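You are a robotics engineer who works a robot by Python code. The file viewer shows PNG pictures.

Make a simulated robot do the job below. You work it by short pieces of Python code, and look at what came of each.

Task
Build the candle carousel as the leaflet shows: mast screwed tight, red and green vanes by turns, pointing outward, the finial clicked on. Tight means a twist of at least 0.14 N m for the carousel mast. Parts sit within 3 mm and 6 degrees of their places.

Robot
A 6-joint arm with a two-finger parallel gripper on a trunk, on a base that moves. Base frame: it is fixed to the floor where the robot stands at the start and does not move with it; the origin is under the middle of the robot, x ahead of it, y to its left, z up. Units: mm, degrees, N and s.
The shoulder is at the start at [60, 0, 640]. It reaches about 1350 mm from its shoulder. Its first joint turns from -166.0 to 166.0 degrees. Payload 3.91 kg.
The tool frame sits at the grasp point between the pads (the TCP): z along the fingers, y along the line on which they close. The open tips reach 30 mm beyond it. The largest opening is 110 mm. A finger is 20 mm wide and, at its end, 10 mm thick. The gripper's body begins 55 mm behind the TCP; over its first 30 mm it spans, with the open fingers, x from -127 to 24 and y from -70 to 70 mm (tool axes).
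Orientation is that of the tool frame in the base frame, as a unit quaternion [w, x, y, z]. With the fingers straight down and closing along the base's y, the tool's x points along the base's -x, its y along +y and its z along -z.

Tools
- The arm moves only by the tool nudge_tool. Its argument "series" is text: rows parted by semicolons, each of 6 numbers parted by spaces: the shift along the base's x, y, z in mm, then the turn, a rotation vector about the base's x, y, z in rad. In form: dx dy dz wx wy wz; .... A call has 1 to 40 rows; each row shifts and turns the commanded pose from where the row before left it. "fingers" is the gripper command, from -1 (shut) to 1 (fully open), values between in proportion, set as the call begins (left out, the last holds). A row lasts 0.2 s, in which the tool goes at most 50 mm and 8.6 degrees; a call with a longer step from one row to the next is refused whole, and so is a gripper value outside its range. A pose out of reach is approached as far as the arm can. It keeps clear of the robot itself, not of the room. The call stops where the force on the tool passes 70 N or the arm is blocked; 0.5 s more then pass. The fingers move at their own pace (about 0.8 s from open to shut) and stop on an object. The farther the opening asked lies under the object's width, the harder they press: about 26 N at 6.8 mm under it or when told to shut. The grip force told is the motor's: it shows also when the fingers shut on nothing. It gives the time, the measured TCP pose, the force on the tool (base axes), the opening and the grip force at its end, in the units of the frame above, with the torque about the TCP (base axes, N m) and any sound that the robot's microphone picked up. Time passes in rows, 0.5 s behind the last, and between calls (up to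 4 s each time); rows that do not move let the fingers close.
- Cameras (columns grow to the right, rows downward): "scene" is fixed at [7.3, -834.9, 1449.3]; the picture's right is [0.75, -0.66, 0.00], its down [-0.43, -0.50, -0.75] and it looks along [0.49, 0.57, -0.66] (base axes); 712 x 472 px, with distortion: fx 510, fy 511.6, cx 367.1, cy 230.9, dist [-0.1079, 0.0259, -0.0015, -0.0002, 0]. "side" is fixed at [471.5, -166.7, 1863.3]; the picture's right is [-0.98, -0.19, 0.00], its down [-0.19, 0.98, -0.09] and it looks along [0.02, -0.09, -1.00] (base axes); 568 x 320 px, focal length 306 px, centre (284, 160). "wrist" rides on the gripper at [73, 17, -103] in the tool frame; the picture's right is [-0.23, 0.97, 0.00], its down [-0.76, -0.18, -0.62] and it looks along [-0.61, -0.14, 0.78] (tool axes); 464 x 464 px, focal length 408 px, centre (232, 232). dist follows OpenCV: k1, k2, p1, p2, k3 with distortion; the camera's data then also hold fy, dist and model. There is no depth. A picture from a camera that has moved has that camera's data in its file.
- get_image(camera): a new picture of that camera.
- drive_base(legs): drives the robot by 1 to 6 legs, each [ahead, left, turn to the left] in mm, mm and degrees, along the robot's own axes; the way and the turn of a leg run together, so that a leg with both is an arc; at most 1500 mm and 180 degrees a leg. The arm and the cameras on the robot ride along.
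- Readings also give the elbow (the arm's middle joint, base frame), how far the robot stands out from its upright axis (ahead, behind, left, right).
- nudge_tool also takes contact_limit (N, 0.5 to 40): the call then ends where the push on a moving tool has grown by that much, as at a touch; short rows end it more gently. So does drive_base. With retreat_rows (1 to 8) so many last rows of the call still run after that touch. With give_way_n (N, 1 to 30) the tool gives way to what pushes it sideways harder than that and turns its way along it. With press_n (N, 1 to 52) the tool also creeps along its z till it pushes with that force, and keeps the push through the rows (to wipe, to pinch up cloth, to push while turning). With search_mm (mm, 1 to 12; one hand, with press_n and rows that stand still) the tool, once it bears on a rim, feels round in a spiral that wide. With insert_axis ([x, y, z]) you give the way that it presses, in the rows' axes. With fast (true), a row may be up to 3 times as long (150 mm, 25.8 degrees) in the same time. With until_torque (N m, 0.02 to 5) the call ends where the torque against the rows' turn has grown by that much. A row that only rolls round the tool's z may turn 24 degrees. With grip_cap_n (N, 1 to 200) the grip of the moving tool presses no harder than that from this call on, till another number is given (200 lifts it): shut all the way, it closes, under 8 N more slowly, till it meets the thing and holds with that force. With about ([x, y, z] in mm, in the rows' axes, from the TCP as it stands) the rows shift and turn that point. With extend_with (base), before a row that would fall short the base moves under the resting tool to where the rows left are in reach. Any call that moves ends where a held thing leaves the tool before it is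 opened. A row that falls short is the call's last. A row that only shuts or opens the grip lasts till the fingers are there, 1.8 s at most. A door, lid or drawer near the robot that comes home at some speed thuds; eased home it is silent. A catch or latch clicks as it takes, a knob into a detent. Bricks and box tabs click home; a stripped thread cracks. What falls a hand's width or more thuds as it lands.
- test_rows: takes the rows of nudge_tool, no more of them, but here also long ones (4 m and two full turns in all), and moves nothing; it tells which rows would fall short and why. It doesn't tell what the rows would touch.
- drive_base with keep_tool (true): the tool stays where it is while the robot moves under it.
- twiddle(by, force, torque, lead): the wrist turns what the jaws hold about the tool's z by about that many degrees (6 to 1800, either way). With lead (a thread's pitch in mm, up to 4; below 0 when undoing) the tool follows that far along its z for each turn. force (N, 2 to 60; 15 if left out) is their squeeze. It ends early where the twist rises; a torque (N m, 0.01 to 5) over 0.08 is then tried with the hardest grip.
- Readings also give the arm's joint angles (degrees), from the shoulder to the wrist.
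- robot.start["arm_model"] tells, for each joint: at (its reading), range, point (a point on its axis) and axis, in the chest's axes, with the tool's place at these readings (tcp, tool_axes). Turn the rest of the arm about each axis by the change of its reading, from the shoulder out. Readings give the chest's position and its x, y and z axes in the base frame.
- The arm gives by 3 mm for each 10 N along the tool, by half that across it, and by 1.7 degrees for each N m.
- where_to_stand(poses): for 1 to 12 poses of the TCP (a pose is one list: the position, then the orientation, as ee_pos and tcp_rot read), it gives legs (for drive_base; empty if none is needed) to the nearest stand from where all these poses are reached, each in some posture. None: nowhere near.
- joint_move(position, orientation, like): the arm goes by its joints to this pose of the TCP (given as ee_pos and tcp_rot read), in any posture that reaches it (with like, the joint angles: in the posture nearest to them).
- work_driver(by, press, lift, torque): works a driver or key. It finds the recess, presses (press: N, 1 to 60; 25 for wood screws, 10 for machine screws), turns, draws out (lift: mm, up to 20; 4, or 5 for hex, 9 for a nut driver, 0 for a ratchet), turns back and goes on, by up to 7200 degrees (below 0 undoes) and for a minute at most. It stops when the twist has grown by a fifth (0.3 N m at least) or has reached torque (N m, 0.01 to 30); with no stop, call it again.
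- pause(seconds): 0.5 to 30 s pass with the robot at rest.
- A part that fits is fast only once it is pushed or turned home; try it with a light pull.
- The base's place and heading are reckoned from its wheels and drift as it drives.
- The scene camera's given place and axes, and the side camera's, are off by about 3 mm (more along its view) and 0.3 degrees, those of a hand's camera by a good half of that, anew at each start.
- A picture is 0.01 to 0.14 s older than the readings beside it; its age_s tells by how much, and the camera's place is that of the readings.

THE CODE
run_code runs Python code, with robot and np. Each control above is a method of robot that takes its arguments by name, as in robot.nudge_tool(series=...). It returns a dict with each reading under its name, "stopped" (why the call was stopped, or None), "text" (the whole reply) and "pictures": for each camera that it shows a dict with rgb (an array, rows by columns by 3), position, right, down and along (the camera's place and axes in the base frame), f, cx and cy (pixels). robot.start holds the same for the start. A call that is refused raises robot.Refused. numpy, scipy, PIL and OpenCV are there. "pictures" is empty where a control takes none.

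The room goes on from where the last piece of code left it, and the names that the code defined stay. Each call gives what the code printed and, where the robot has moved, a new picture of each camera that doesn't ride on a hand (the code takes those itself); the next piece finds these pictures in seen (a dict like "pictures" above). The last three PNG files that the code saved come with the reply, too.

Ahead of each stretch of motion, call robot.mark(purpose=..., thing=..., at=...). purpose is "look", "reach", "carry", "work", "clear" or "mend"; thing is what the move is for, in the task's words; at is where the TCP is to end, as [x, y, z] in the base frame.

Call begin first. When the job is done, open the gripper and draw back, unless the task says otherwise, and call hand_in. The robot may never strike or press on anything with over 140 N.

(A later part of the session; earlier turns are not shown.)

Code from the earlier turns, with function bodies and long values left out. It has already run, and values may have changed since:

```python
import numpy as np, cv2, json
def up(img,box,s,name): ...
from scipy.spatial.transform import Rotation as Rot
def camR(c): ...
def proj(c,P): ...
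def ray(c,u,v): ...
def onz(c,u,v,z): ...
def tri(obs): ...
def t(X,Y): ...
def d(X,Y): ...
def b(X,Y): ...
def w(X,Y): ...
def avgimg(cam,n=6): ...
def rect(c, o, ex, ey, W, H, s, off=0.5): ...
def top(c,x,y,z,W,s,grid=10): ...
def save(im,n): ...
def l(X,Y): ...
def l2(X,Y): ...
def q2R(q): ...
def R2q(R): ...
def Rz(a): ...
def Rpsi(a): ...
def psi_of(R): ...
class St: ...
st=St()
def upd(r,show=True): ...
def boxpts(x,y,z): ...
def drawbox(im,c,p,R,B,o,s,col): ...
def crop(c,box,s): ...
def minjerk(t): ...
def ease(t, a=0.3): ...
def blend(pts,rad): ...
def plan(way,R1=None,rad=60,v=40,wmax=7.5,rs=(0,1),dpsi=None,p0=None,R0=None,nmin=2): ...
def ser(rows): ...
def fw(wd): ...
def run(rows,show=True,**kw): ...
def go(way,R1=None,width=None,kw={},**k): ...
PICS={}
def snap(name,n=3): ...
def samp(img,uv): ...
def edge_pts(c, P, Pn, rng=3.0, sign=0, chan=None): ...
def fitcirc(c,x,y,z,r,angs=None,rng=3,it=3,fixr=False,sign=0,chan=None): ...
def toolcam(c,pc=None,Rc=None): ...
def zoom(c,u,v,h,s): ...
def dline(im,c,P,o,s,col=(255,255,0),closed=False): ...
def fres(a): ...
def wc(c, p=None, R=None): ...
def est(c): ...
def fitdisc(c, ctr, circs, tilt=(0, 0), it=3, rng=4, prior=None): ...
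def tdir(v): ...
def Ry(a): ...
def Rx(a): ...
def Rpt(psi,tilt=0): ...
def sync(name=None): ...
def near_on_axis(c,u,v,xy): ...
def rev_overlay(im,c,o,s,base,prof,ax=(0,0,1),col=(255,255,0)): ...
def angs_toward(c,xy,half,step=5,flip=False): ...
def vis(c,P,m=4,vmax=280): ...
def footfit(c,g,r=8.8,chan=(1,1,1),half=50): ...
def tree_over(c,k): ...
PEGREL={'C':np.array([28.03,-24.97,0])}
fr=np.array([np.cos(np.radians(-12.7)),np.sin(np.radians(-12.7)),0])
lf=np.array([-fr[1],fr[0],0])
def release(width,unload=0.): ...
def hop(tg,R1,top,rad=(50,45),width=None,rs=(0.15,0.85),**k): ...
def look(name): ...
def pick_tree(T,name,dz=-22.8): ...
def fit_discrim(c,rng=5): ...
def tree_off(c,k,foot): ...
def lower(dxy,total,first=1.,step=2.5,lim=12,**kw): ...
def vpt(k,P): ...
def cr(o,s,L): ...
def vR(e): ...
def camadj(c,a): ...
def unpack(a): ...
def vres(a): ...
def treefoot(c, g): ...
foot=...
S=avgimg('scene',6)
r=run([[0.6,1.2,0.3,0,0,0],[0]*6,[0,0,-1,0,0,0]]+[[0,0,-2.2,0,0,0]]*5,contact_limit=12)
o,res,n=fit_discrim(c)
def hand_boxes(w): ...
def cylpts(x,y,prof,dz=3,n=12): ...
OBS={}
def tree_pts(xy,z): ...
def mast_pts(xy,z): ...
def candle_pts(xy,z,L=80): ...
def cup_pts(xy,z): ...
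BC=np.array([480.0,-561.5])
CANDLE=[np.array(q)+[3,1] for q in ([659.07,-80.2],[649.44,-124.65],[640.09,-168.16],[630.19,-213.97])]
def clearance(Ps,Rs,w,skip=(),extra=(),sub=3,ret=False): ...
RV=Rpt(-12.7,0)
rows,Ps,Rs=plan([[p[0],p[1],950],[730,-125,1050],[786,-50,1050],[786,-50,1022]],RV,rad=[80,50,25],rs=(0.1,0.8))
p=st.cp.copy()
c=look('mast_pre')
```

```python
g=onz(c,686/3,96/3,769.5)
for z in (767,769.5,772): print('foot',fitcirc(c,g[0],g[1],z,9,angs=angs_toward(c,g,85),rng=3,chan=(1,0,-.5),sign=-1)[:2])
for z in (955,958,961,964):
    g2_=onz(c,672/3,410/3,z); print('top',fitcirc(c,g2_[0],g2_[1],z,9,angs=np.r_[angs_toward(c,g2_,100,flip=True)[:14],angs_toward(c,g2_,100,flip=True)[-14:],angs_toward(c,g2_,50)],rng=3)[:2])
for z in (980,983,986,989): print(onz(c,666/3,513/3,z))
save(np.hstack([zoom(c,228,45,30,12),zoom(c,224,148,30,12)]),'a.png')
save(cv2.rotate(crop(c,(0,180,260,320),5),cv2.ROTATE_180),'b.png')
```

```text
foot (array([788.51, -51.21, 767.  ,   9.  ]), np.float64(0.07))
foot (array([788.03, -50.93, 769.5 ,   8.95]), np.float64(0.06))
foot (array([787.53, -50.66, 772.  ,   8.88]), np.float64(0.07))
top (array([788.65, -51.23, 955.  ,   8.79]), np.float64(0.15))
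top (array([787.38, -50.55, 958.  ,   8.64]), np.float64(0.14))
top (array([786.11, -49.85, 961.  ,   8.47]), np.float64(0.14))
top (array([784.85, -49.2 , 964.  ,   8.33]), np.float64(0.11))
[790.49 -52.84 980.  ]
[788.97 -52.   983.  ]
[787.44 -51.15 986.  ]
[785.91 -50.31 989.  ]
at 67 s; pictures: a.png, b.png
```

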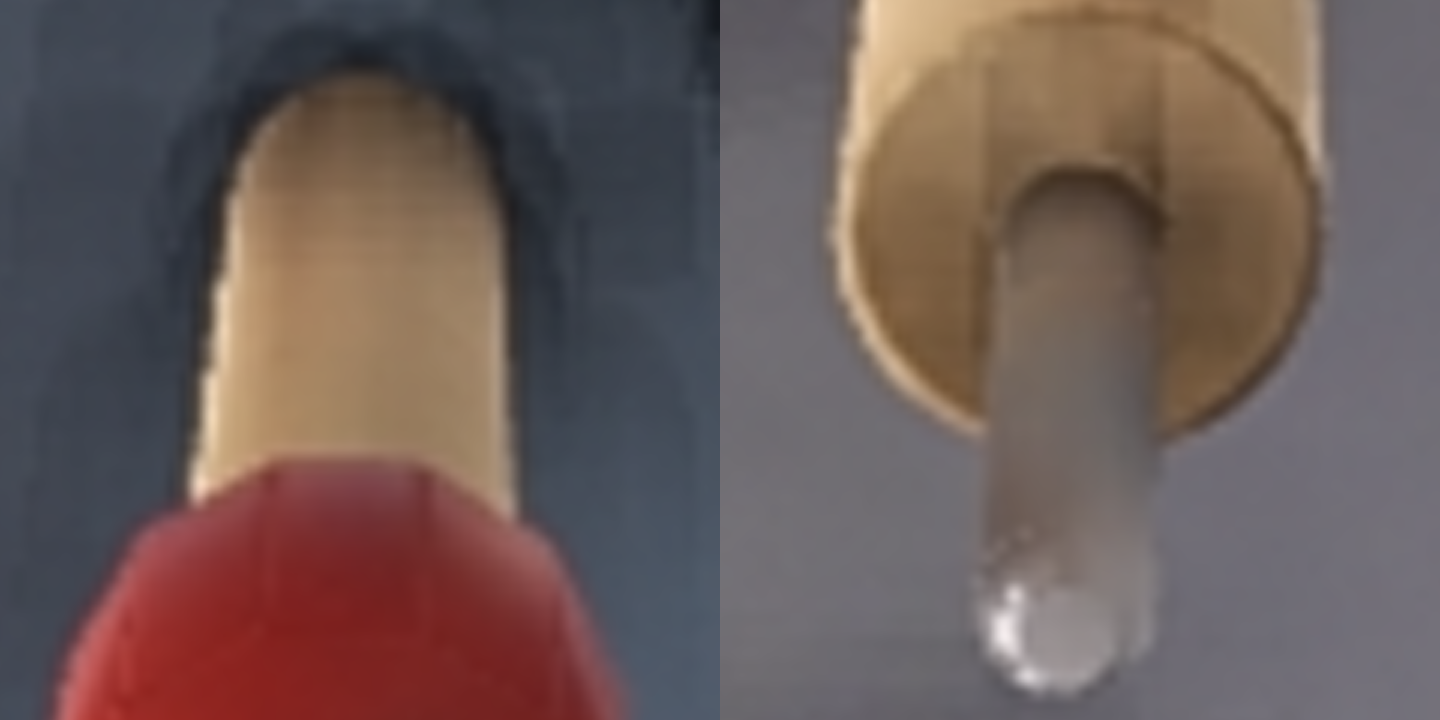

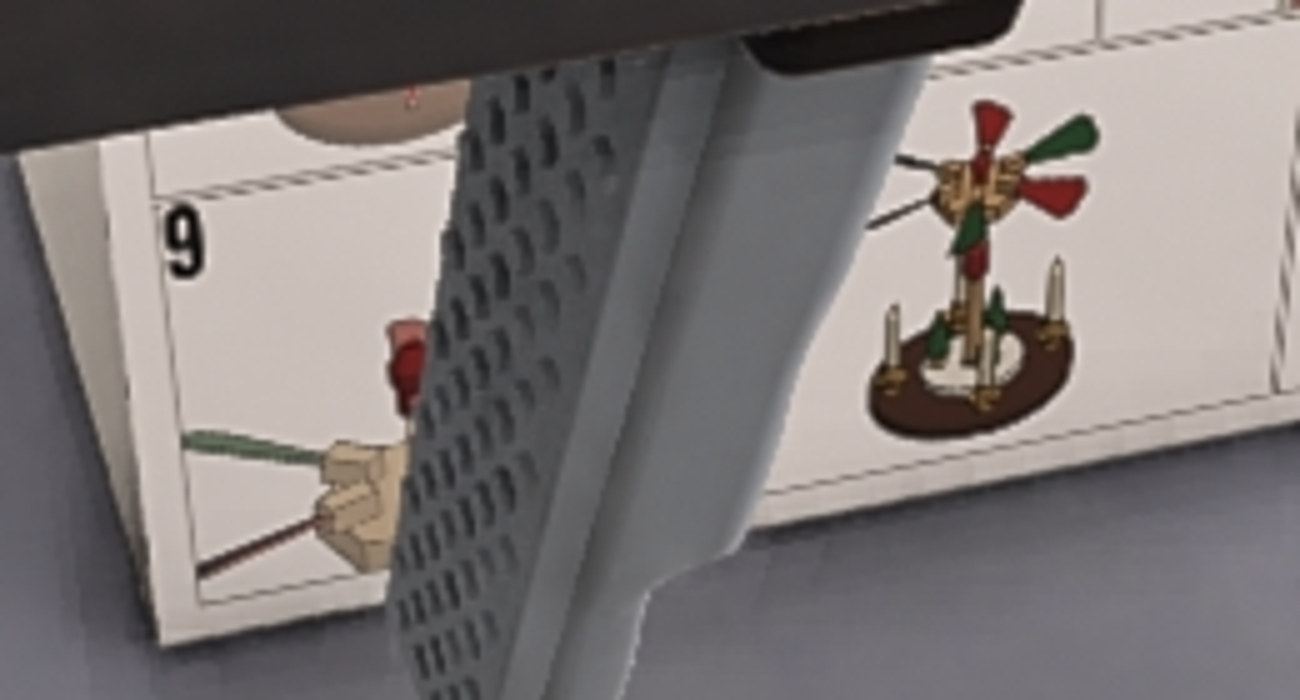

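```python
MX=np.array([788.0,-50.9]); OBS['mast']=mast_pts(MX,769.5)
p=st.cp.copy()
go([[p[0]+2.9,p[1]-3.7,990],[p[0]+2.9,p[1]-3.7,937.5]],v=22,rad=30)
c=look('mast_at')
def mast_meas(c,zf):
    g=np.r_[c['p'][:2],zf]
    f_=fitcirc(c,g[0],g[1],zf,9,angs=angs_toward(c,g,85),rng=6,chan=(1,0,-.5),sign=-1,fixr=True)
    return f_[0][:3]-c['p'],f_[1]
rel,res=mast_meas(c,769.5); print(rel,res,rel@fr,rel@lf, 'tool',rel@c['R'])
im=crop(c,(0,0,464,330),3); rev_overlay(im,c,np.array([0,0]),3,c['p']+rel,[(0,9),(100,14),(133,14),(150,9),(170,9),(187,9)]); save(im,'a.png')
```

```text
t 68.7 p [788.5 -52.1 937.5] psi -12.86 z [0.0018, -0.0022, -1.0] F [0.1, 0.1, 0.5] T [0.0, -0.02, -0.01] w 40.5 gf 0.0 stop None | cmd-p [-0.1  0.4  0. ] J [4.1, 13.1, 0.0, 88.0, -0.2, 78.5, 8.7]
    ["joints allow a turn about the tool's z of: [160.0, -180.0]"]
mast_at tcp [787.93 -52.12 937.71] est-cmd [-0.47 -0.42  0.21]
[  -1.45    1.65 -168.21] 0.07 -1.778925926584252 1.2951261855610179 tool [  1.99   1.54 168.2 ]
at 69 s; pictures: scene, side, a.png
```

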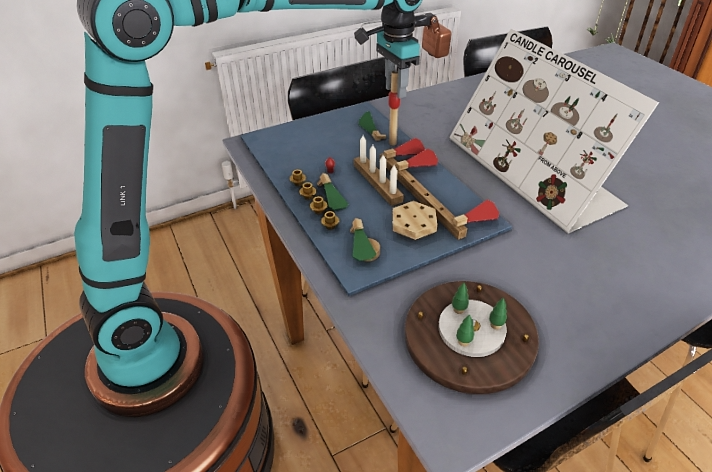

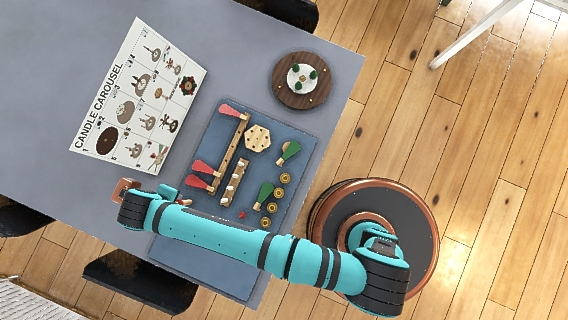

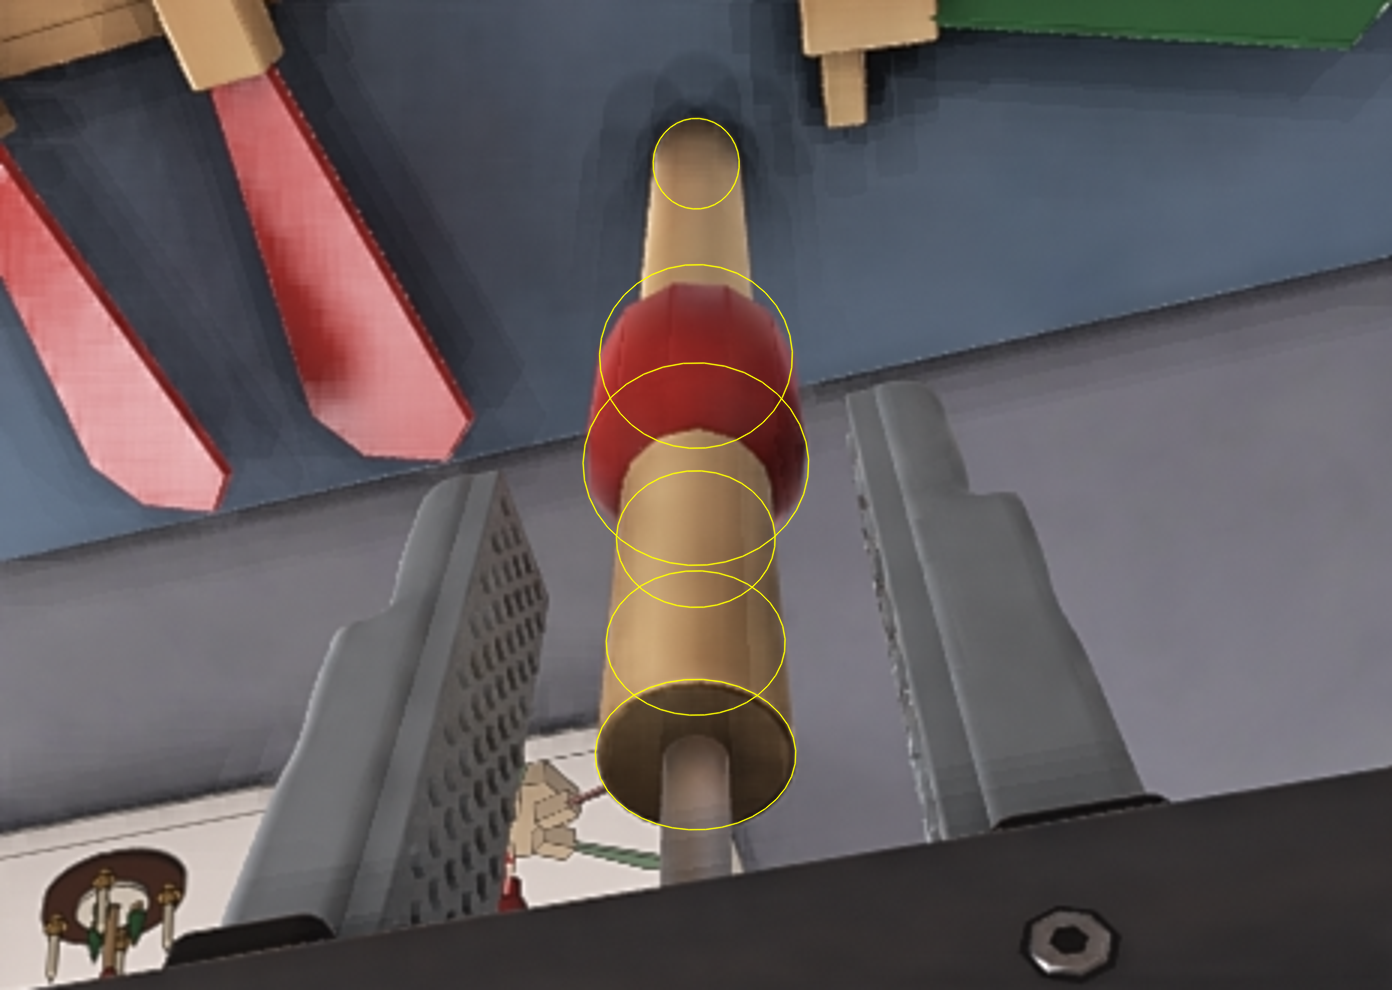

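```python
run([[-1.1,1.3,6,0,0,0],[0]*6],show=False)
c=look('mast_b'); rel,res=mast_meas(c,769.5); print(rel,res,'tool',rel@c['R'])
if np.hypot(*rel[:2])<1.0:
    run([[0]*6],fingers=-1)
    c=look('mast_g'); rel,res=mast_meas(c,769.5); print(rel,res,'tool',rel@c['R'])
im=crop(c,(100,0,364,330),3); rev_overlay(im,c,np.array([100,0]),3,c['p']+rel,[(0,9),(141,9),(187,9)]); save(im,'a.png')
```

```text
mast_b tcp [786.85 -50.72 942.57] est-cmd [-0.45 -0.32 -0.93]
[  -0.3    -0.3  -173.07] 0.07 tool [  0.71   0.01 173.07]
t 69.9 p [786.5 -51.1 942.7] psi -12.86 z [0.0018, -0.0022, -1.0] F [0.5, 0.0, 0.0] T [0.01, -0.01, 0.04] w 17.2 gf 26.1 stop None | cmd-p [0.8 0.7 0.8] J [4.0, 12.9, 0.0, 87.6, -0.2, 79.2, 8.8]
    ['mean force: [0.01, -0.24, -0.03]', "joints allow a turn about the tool's z of: [160.0, -180.0]"]
mast_g tcp [786.68 -51.08 943.38] est-cmd [-0.62 -0.68 -0.12]
[  -0.15   -0.34 -173.88] 0.08 tool [  0.33   0.14 173.88]
at 70 s; pictures: scene, side, a.png
```

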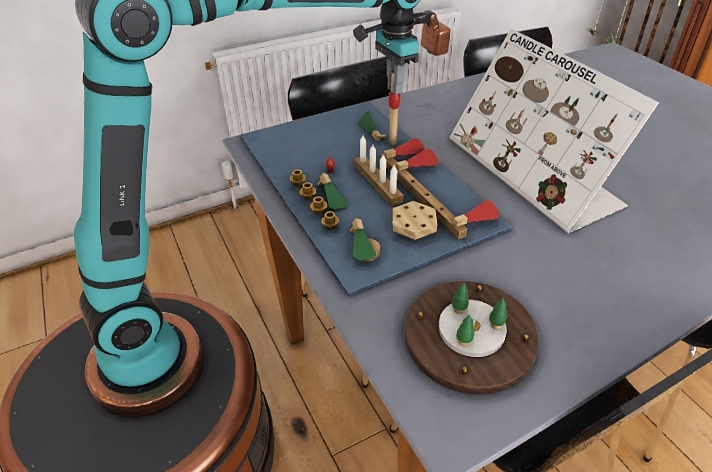

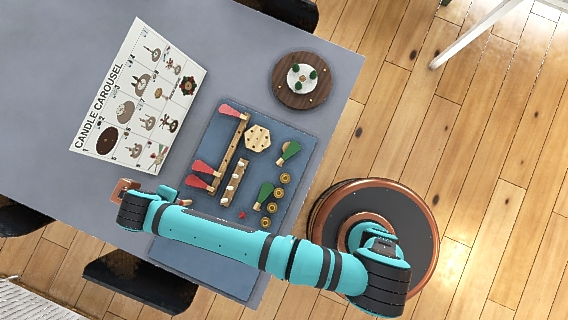

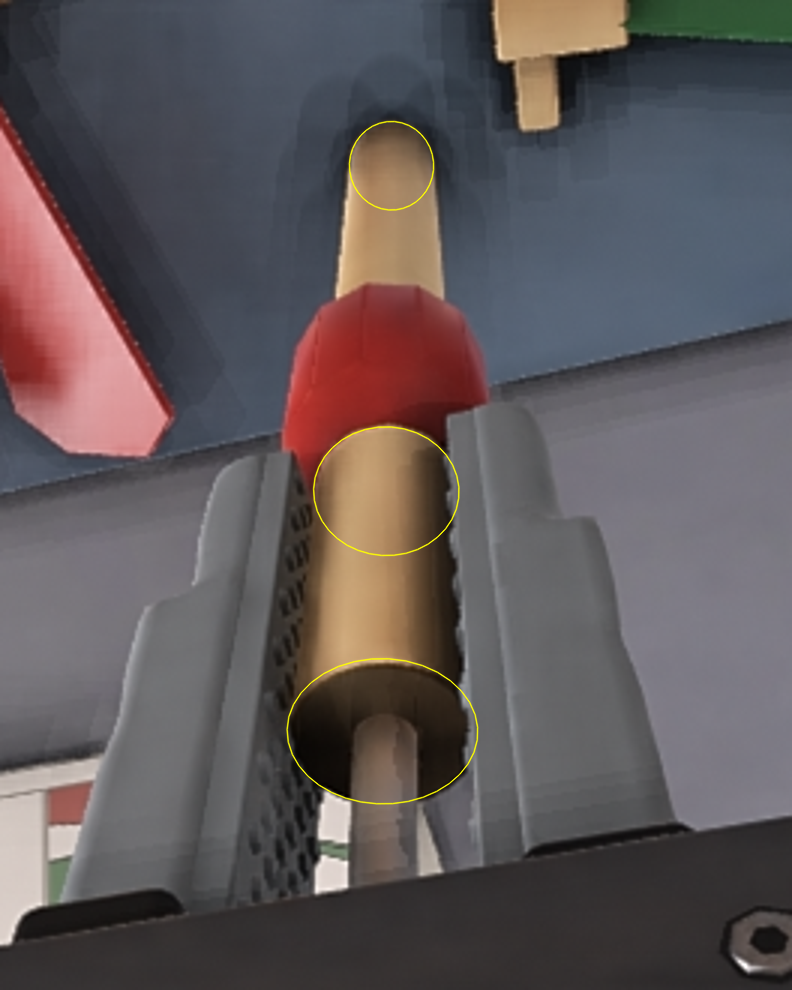

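```python
del OBS['mast']
robot.mark(purpose='carry',thing='carousel mast',at=[480,-561,970])
p=st.cp.copy(); tg=np.array([480.0,-561.3,790+24+173.6])
rows,Ps,Rs=plan([[p[0],p[1],1075],[tg[0],tg[1],1075],tg],RV,rad=[70,42])
print(clearance(Ps,Rs,18,extra=[((-9,9),(-9,9),(30,174))]))
run(rows)
c=look('mast_o'); save(crop(c,(80,0,384,150),5),'a.png')
```

```text
[('treeC', (13.0, 10, 22)), ('treeB', (13.2, 10, 22)), ('treeA', (15.9, 10, 22)), ('candle3', (54.8, 10, 10))]
t 75.3 p [ 479.3 -560.   988.2] psi -12.86 z [0.0018, -0.0022, -1.0] F [0.8, 0.5, 0.1] T [0.02, 0.0, -0.02] w 17.2 gf 25.9 stop None | cmd-p [ 0.7 -1.3 -0.6] J [53.3, 9.7, 0.0, 87.1, 0.0, 82.8, -40.5]
    ["joints allow a turn about the tool's z of: [210.0, -130.0]"]
mast_o tcp [ 478.92 -560.05  987.71] est-cmd [-1.08  1.25  0.11]
at 75 s; pictures: scene, side, a.png
```

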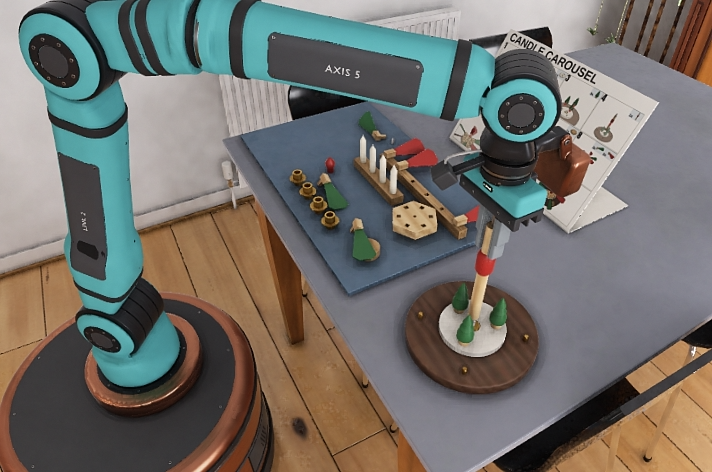

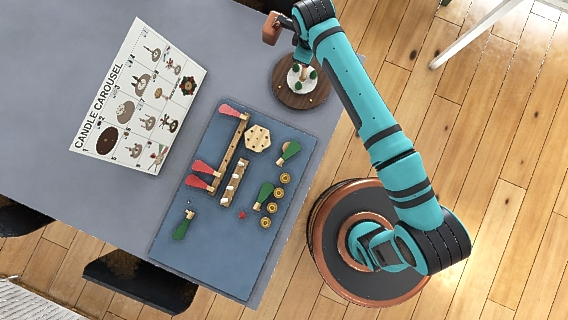

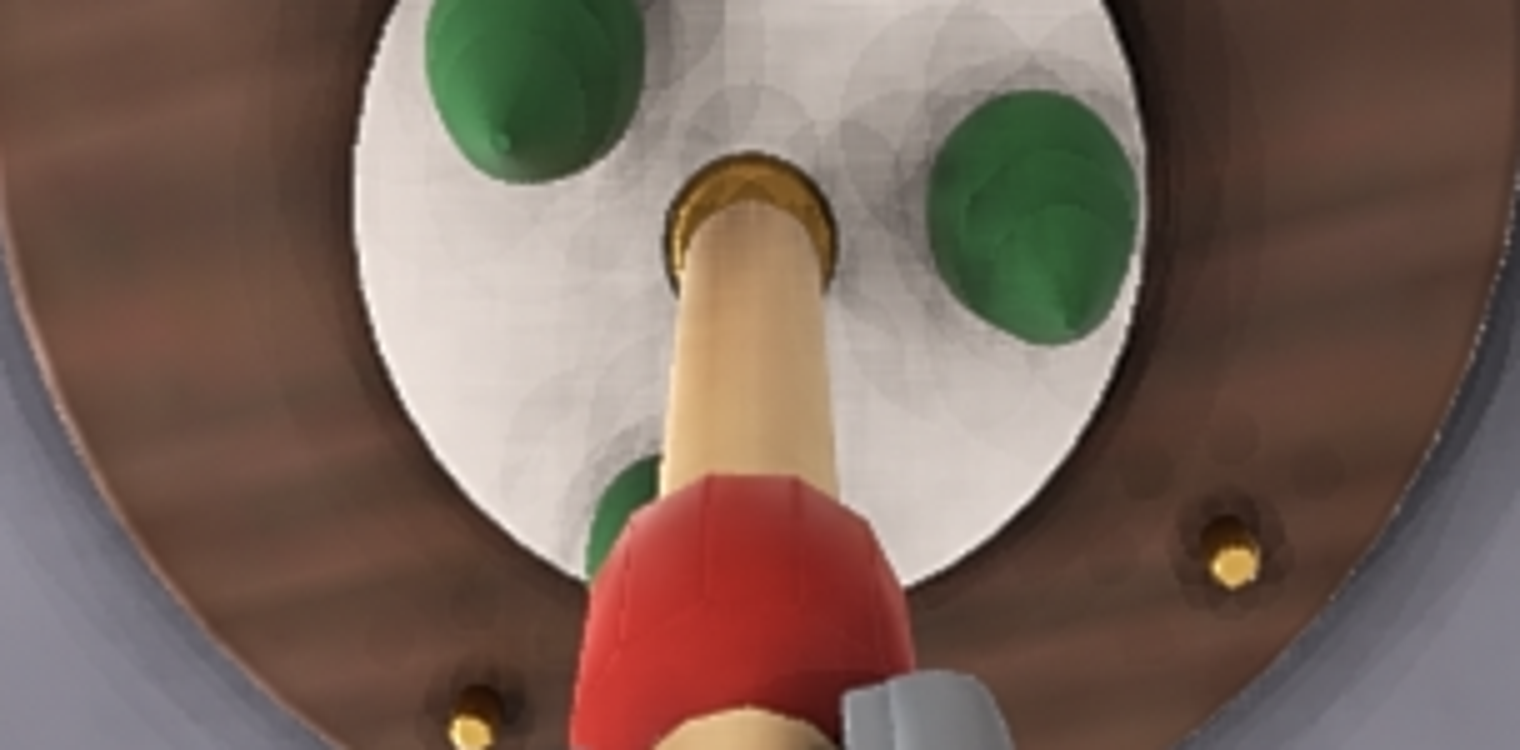

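```python
def mast_off(c,show=True):
    o,res,n=fit_discrim(c)
    hb=fitcirc(c,o[0],o[1],o[2],11,angs=angs_toward(c,o,95),rng=2,chan=(1,0,-1),sign=-1)
    g=c['p']+c['R']@[0.33,0.14,173.6]
    f_=fitcirc(c,*g,9,angs=angs_toward(c,g,80),rng=2.5,chan=(0,0,1),sign=0,fixr=True)
    print('disc',o,res,n,'boss',hb[:2],'foot',g,f_[:2]); print('off',o-g)
    u,v=proj(c,o)[0]; im=zoom(c,u,v+5,30,12); oo=np.array([u-30,v-25])
    rev_overlay(im,c,oo,12,o,[(0,12.06)]); rev_overlay(im,c,oo,12,g,[(0,9)],col=(0,255,255)); save(im,'a.png')
    return o-g
off=mast_off(c)
```

```text
disc [ 480.5  -561.18  792.58] 0.07 76 boss (array([ 480.34, -561.09,  792.58,   11.02]), np.float64(0.05)) foot [ 478.84 -560.02  814.11] (array([ 478.57, -560.21,  814.11,    9.  ]), np.float64(0.09))
off [  1.65  -1.16 -21.53]
at 75 s; pictures: a.png
```

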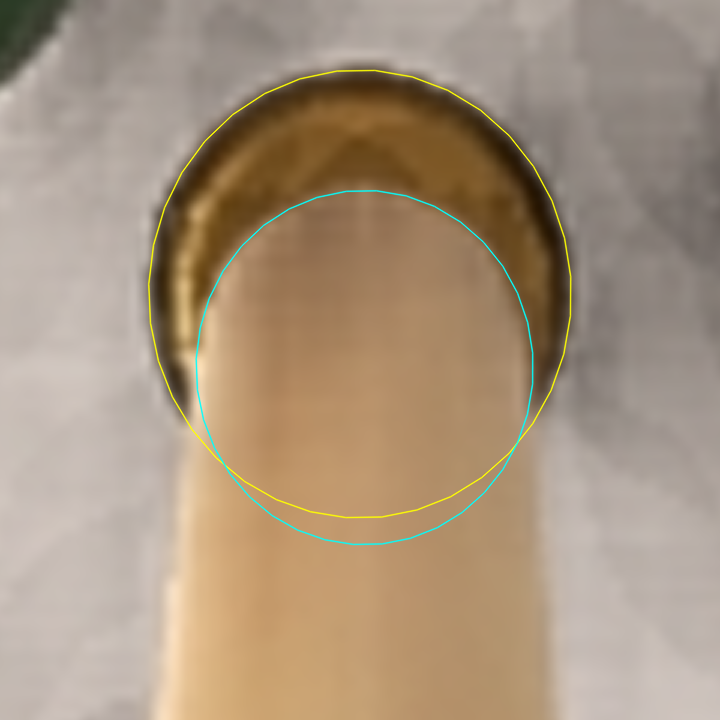

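```python
run([[1.3,-0.7,-4,0,0,0],[0,0,-4,0,0,0],[0,0,-1.5,0,0,0]],show=False)
c=look('mast_n'); off=mast_off(c)
```

```text
mast_n tcp [ 480.88 -561.5   978.78] est-cmd [-0.42  0.5   0.68]
disc [ 479.65 -561.36  792.53] 0.08 74 boss (array([ 479.35, -561.14,  792.53,   11.05]), np.float64(0.06)) foot [ 480.68 -561.48  805.18] (array([ 480.49, -561.64,  805.18,    9.  ]), np.float64(0.09))
off [ -1.03   0.12 -12.66]
at 76 s; pictures: scene, side, a.png
```

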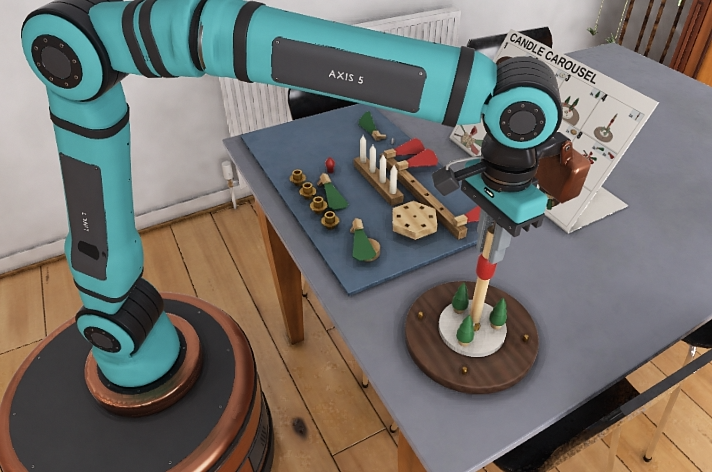

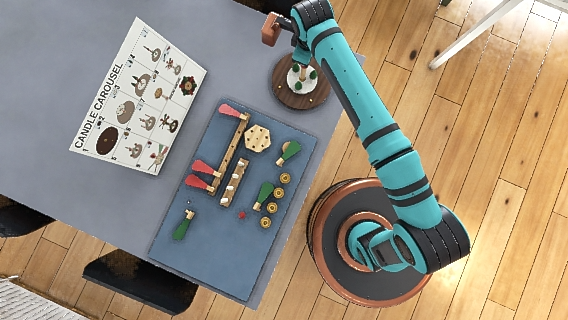

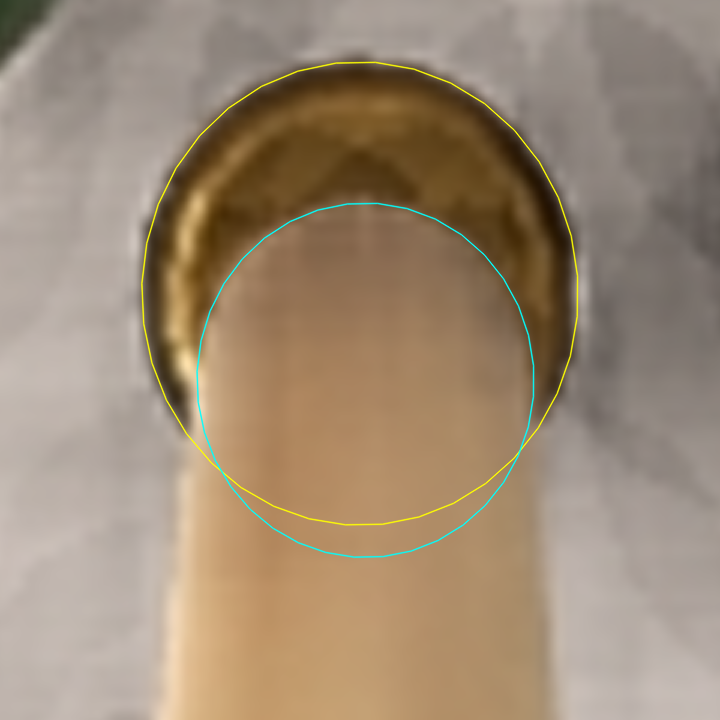

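```python
r=lower([-0.4,0.0],16,first=0.5,step=1.5,lim=6)
c=look('mast_d'); off=mast_off(c)
```

```text
t 78.6 p [ 481.7 -560.8  969.3] psi -12.86 z [0.002, -0.0002, -1.0] F [-0.9, 2.7, -1.4] T [0.05, 0.01, -0.02] w 17.2 gf 26.2 stop stopped in row 9: the force on the tool changed by as much as was asked; the commanded pose now lies on the row's line, as far along as the tool got | cmd-p [-0.8 -1.2 -7.2] J [53.2, 10.2, 0.0, 88.6, 0.1, 80.9, -40.5]
    ["joints allow a turn about the tool's z of: [210.0, -130.0]", "stopped in row 9: the force on the tool changed by as much as was asked; the commanded pose now lies on the row's line, as far along as the tool got"]
mast_d tcp [ 481.42 -561.75  969.11] est-cmd [ 0.52  0.25 -0.19]
disc [ 480.25 -561.43  793.08] 0.08 74 boss (array([ 480.05, -561.19,  793.08,   11.08]), np.float64(0.14)) foot [ 481.2  -561.51  795.51] (array([ 481.02, -561.51,  795.51,    9.  ]), np.float64(0.09))
off [-0.95  0.08 -2.43]
at 79 s; pictures: scene, side, a.png
```

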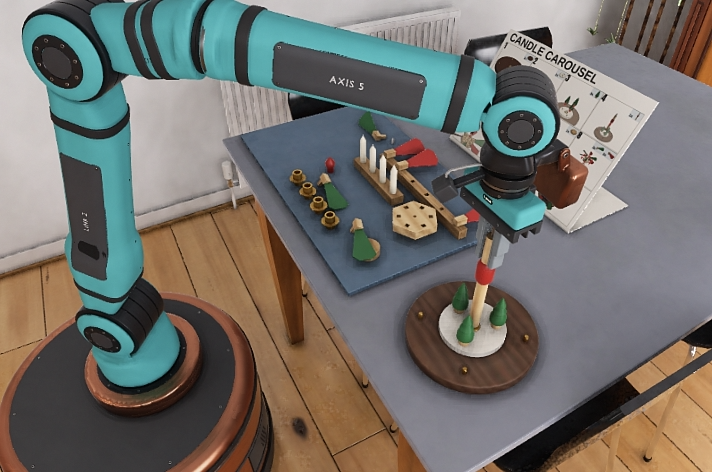

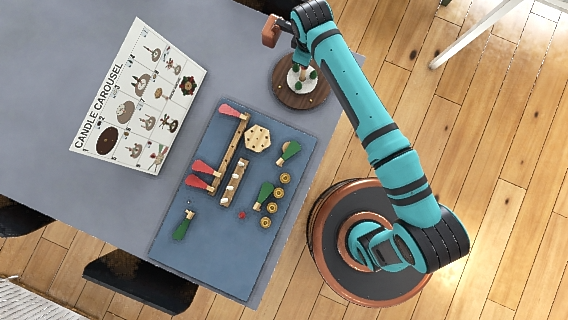

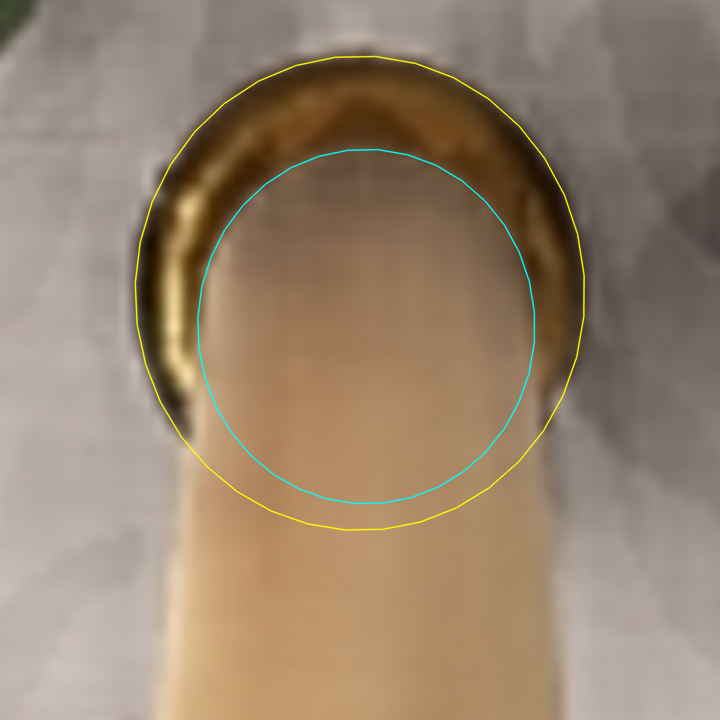

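```python
robot.mark(purpose='work',thing='carousel mast',at=[480,-561,964])
r=robot.twiddle(by=360,force=20,torque=0.2,lead=1.5); upd(r); print(r['text'][-600:])
c=look('mast_t1'); print(psi_of(c['R']))
save(crop(c,(0,0,464,330),3),'a.png')
```

```text
t 95.6 p [ 479.4 -562.1  968.3] psi 167.03 z [-0.0057, 0.0027, -1.0] F [-0.2, -0.3, 0.3] T [0.0, 0.01, -0.02] w 27.2 gf 0.1 stop None | cmd-p [1.5 0.1 1. ] J [53.2, 10.2, 0.0, 88.6, -0.2, 81.2, 139.8]
    ['mean force: [-0.27, 0.16, -0.21]', 'fingers rolled: 360.0', 'strokes: 3']
t: 95.6
ee_pos: [479.4, -562.1, 968.3]
tcp_rot: [-0.001, 0.994, -0.113, -0.003]
force: [-0.2, -0.3, 0.3]
mean force: [-0.27, 0.16, -0.21]
torque: [0.0, 0.01, -0.02]
width: 27.2
gripper_force: 0.1
joint angles: [53.2, 10.2, 0.0, 88.6, -0.2, 81.2, 139.8]
elbow: [150.6, -121.5, 1212.2]
robot x, y, heading: [-0.6, 3.1, -0.1]
stands out: [576.0, 305.0, 305.0, 624.0]
chest position: [61.9, -1.2, 639.2]
chest axes: [[1.0, 0.0, -0.0027], [0.0, 1.0, 0.0024], [0.0027, -0.0024, 1.0]]
fingers rolled: 360.0
strokes: 3
mast_t1 tcp [ 479.62 -562.13  968.14] est-cmd [-1.28 -0.13 -1.16]
167.0306820248095
at 96 s; pictures: scene, side, a.png
```

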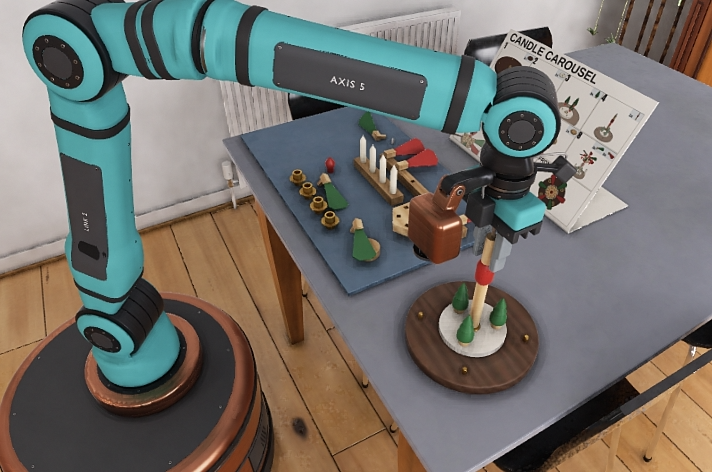

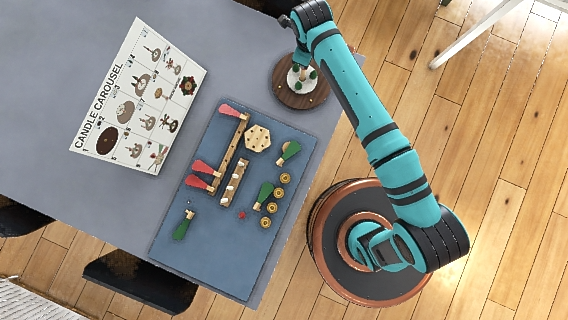

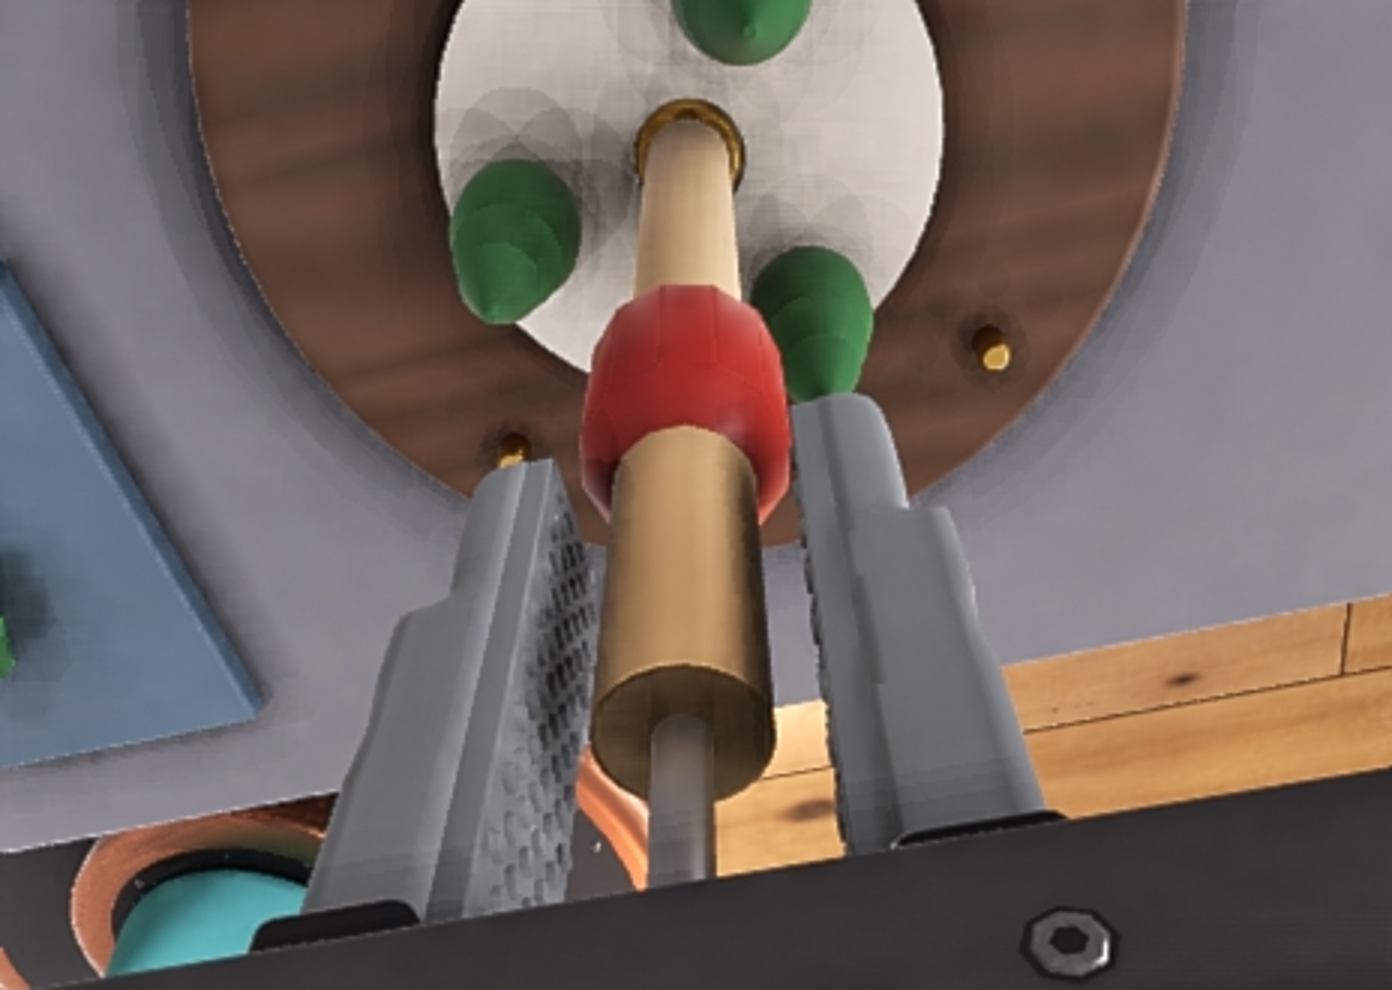

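```python
def mast_top(c):
    tc=toolcam(c); out=[]
    an=np.r_[-50:75:5.]
    return fitdisc(tc,[0.3,0.1,-13],[(0,8.8,an,0)],prior=lambda a:np.r_[a[3:5]*5,(a[0]-0.3)*0.3])[0][:3]
print(mast_top(PICS['mast_d']),mast_top(PICS['mast_t1']))
r=robot.twiddle(by=1800,force=20,torque=0.2,lead=1.0); upd(r)
c=look('mast_t2'); print(mast_top(PICS['mast_t2']))
save(crop(c,(0,0,464,330),3),'a.png')
```

```text
[ -0.79  -0.48 -12.57] [  1.16  -0.07 -15.34]
t 156.8 p [ 481.8 -562.2  964.4] psi 156.68 z [0.002, -0.0004, -1.0] F [0.2, -0.8, 0.8] T [-0.02, -0.03, -0.02] w 27.9 gf 0.0 stop None | cmd-p [-0.9  0.2  4.9] J [53.3, 10.1, 0.0, 89.0, 0.1, 80.5, 149.9]
    ['mean force: [0.11, 0.15, 0.08]', 'fingers rolled: 1090.0', 'strokes: 7']
mast_t2 tcp [ 480.72 -561.87  965.19] est-cmd [-0.18  0.13 -4.11]
[  0.27  -0.04 -13.9 ]
at 157 s; pictures: scene, side, a.png
```

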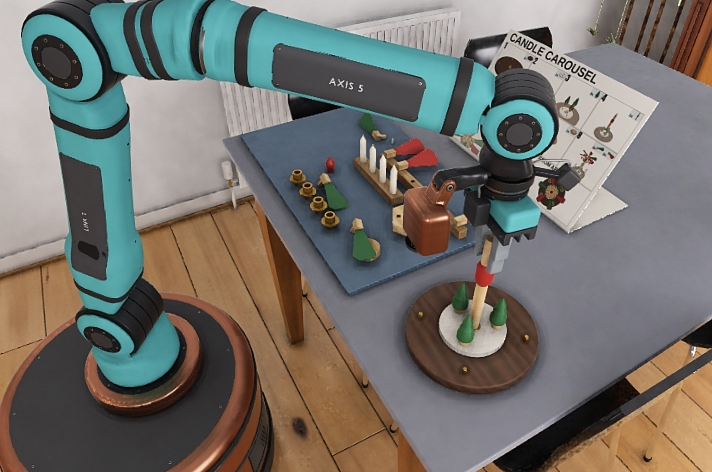

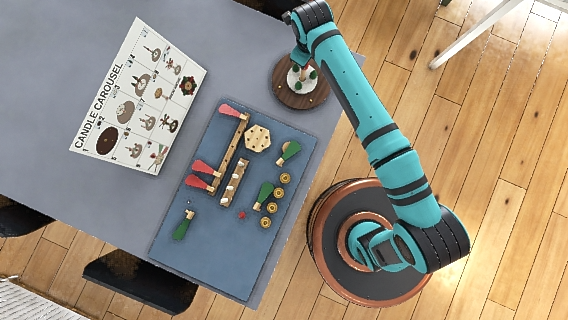

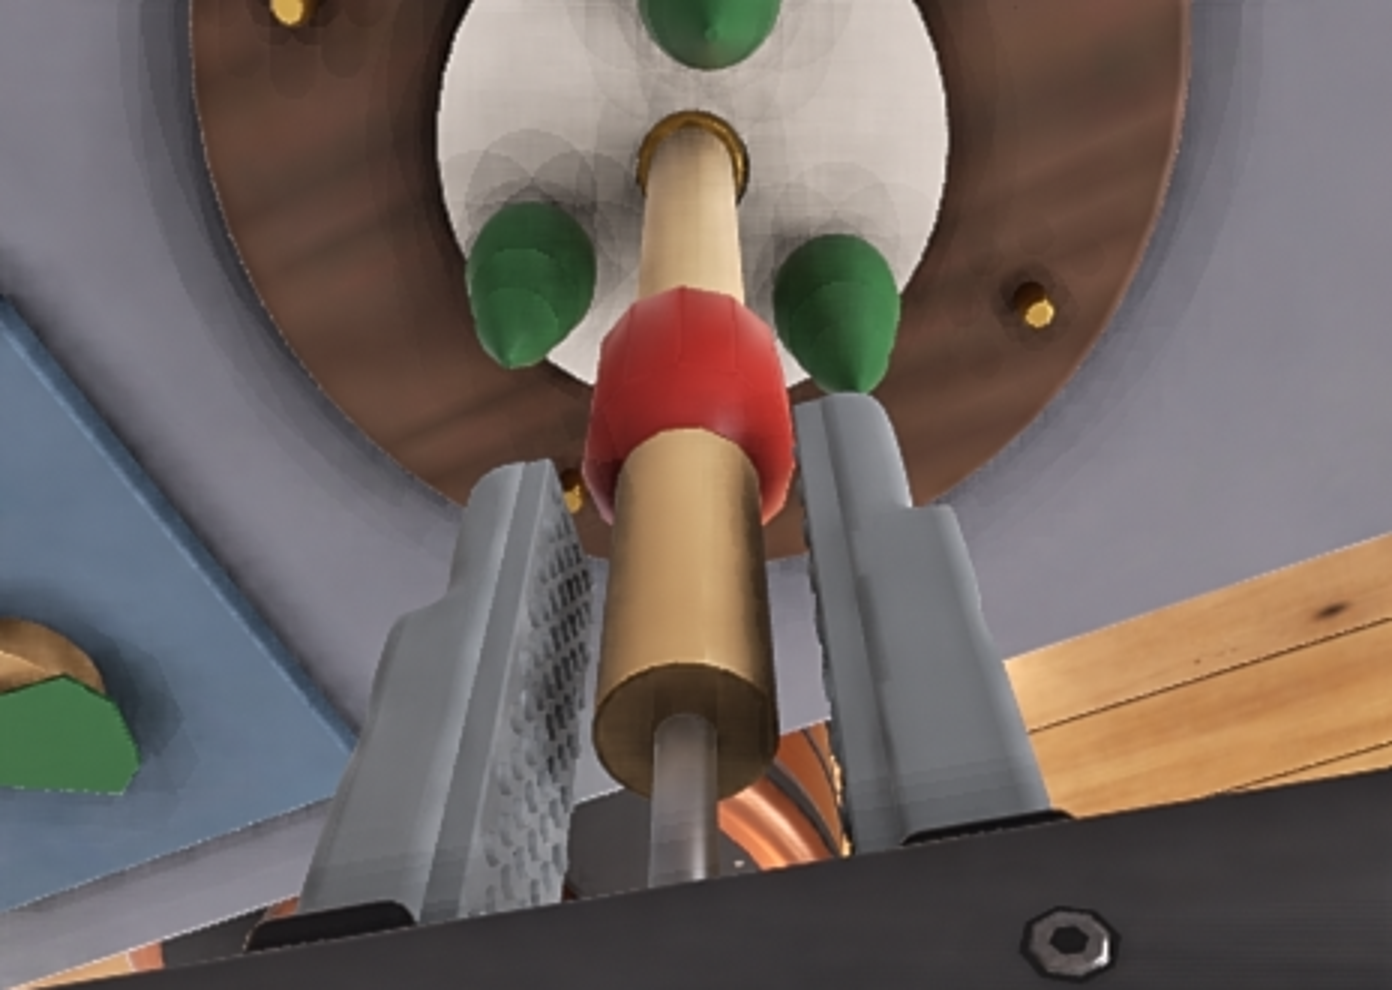

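```python
print(r['text'][-200:], {k:v for k,v in r.items() if k not in ('text','pictures')}.keys())
r=robot.twiddle(by=720,force=20,torque=0.2,lead=1.0); upd(r)
c=look('mast_t3'); print(mast_top(PICS['mast_t3']))
save(crop(c,(0,0,464,330),3),'a.png')
```

```text
3.1, -0.1]
stands out: [567.0, 305.0, 305.0, 631.0]
chest position: [61.8, -1.2, 639.2]
chest axes: [[1.0, 0.0, -0.0027], [0.0, 1.0, 0.0024], [0.0027, -0.0024, 1.0]]
fingers rolled: 1090.0
strokes: 7 dict_keys(['stopped', 't', 'ee_pos', 'tcp_rot', 'force', 'mean force', 'torque', 'width', 'gripper_force', 'joint angles', 'elbow', 'robot x, y, heading', 'stands out', 'chest position', 'chest axes', 'fingers rolled', 'strokes'])
t 186.8 p [ 479.  -563.1  967.4] psi -27.77 z [0.001, 0.0039, -1.0] F [0.5, -0.2, 0.5] T [0.01, -0.01, 0.02] w 28.0 gf 0.2 stop the twist at the wrist rose to the torque asked for | cmd-p [1.9 1.1 1.9] J [53.2, 10.2, 0.0, 88.8, 0.1, 80.9, -25.5]
    ['mean force: [0.26, 0.09, -0.6]', 'fingers rolled: 181.0', 'strokes: 4', 'stopped: the twist at the wrist rose to the torque asked for']
mast_t3 tcp [ 480.24 -562.5   966.92] est-cmd [-0.66 -0.5  -2.38]
[-3.68 -0.95 -6.95]
at 187 s; pictures: scene, side, a.png
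```

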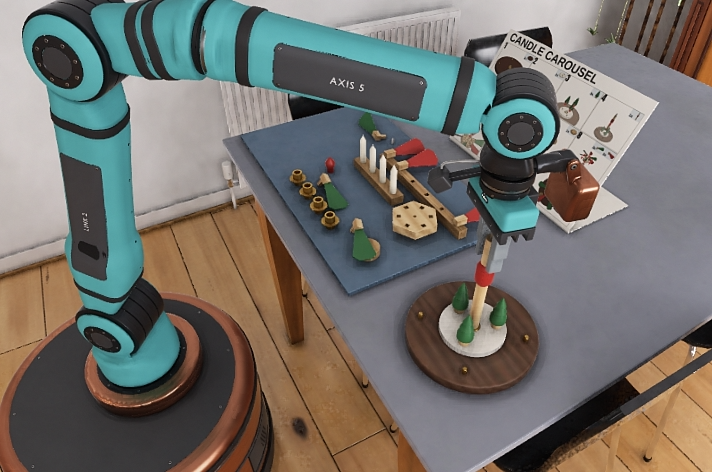

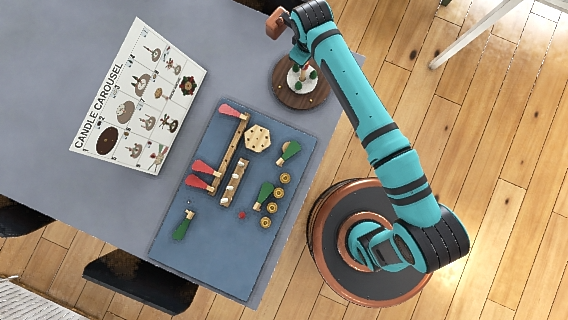

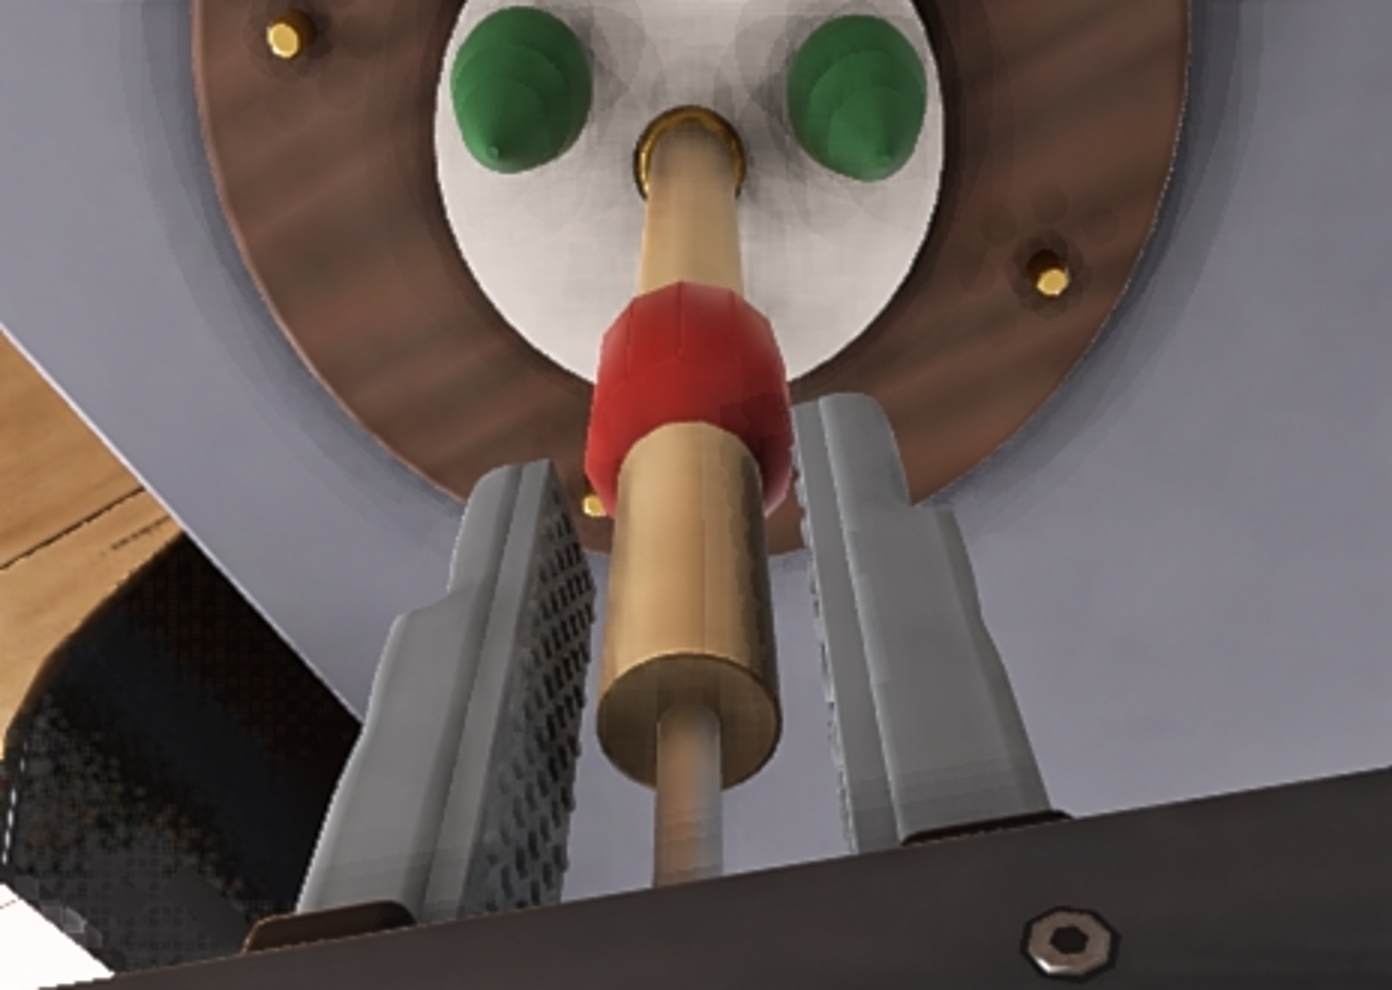

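```python
st.cR=Rpsi(psi_of(st.R)); st.cp=np.array([480.2,-562.2,966.9])
SH=np.array([60.,0,640])
def armpts(p,R):
    Wc=p-205*R[:,2]; h=Wc-SH; r=np.hypot(*h[:2]); e=np.r_[h[:2]/r,0]; Dd=np.linalg.norm(h)
    a=np.arctan2(h[2],r)+np.arccos(np.clip((594.5**2+Dd**2-549.1**2)/(2*594.5*Dd),-1,1))
    E=SH+594.5*(np.cos(a)*e+[0,0,np.sin(a)]); ch=Wc-E; an=np.arctan2(ch[2],ch@e)-np.radians(4.84)
    u=np.cos(an)*e+[0,0,np.sin(an)]; return Wc,E,u,e
Wc,E,u,e=armpts(st.p,st.R); print(Wc,E,st.r['elbow'])
S2=seen['scene']; im=crop(S2,(250,10,620,260),3.5); o_=np.array([250,10])
for s_,r_ in ((60,40),(100,40),(150,42),(250,45),(350,48)):
    rev_overlay(im,S2,o_,3.5,Wc-s_*u,[(0,r_)],ax=u)
ax=np.cross([0,0,1],e)
rev_overlay(im,S2,o_,3.5,Wc,[(-50,50),(50,50)],ax=ax,col=(255,0,255))
rev_overlay(im,S2,o_,3.5,st.p,[(110,42),(150,42)],col=(0,255,0))
save(im,'a.png')
save(crop(S2,(280,155,350,240),11),'b.png')
```

```text
[ 478.8 -563.9 1172.4] [ 152.35 -124.34 1213.97] [149.9, -122.2, 1216.6]
at 187 s; pictures: a.png, b.png
```

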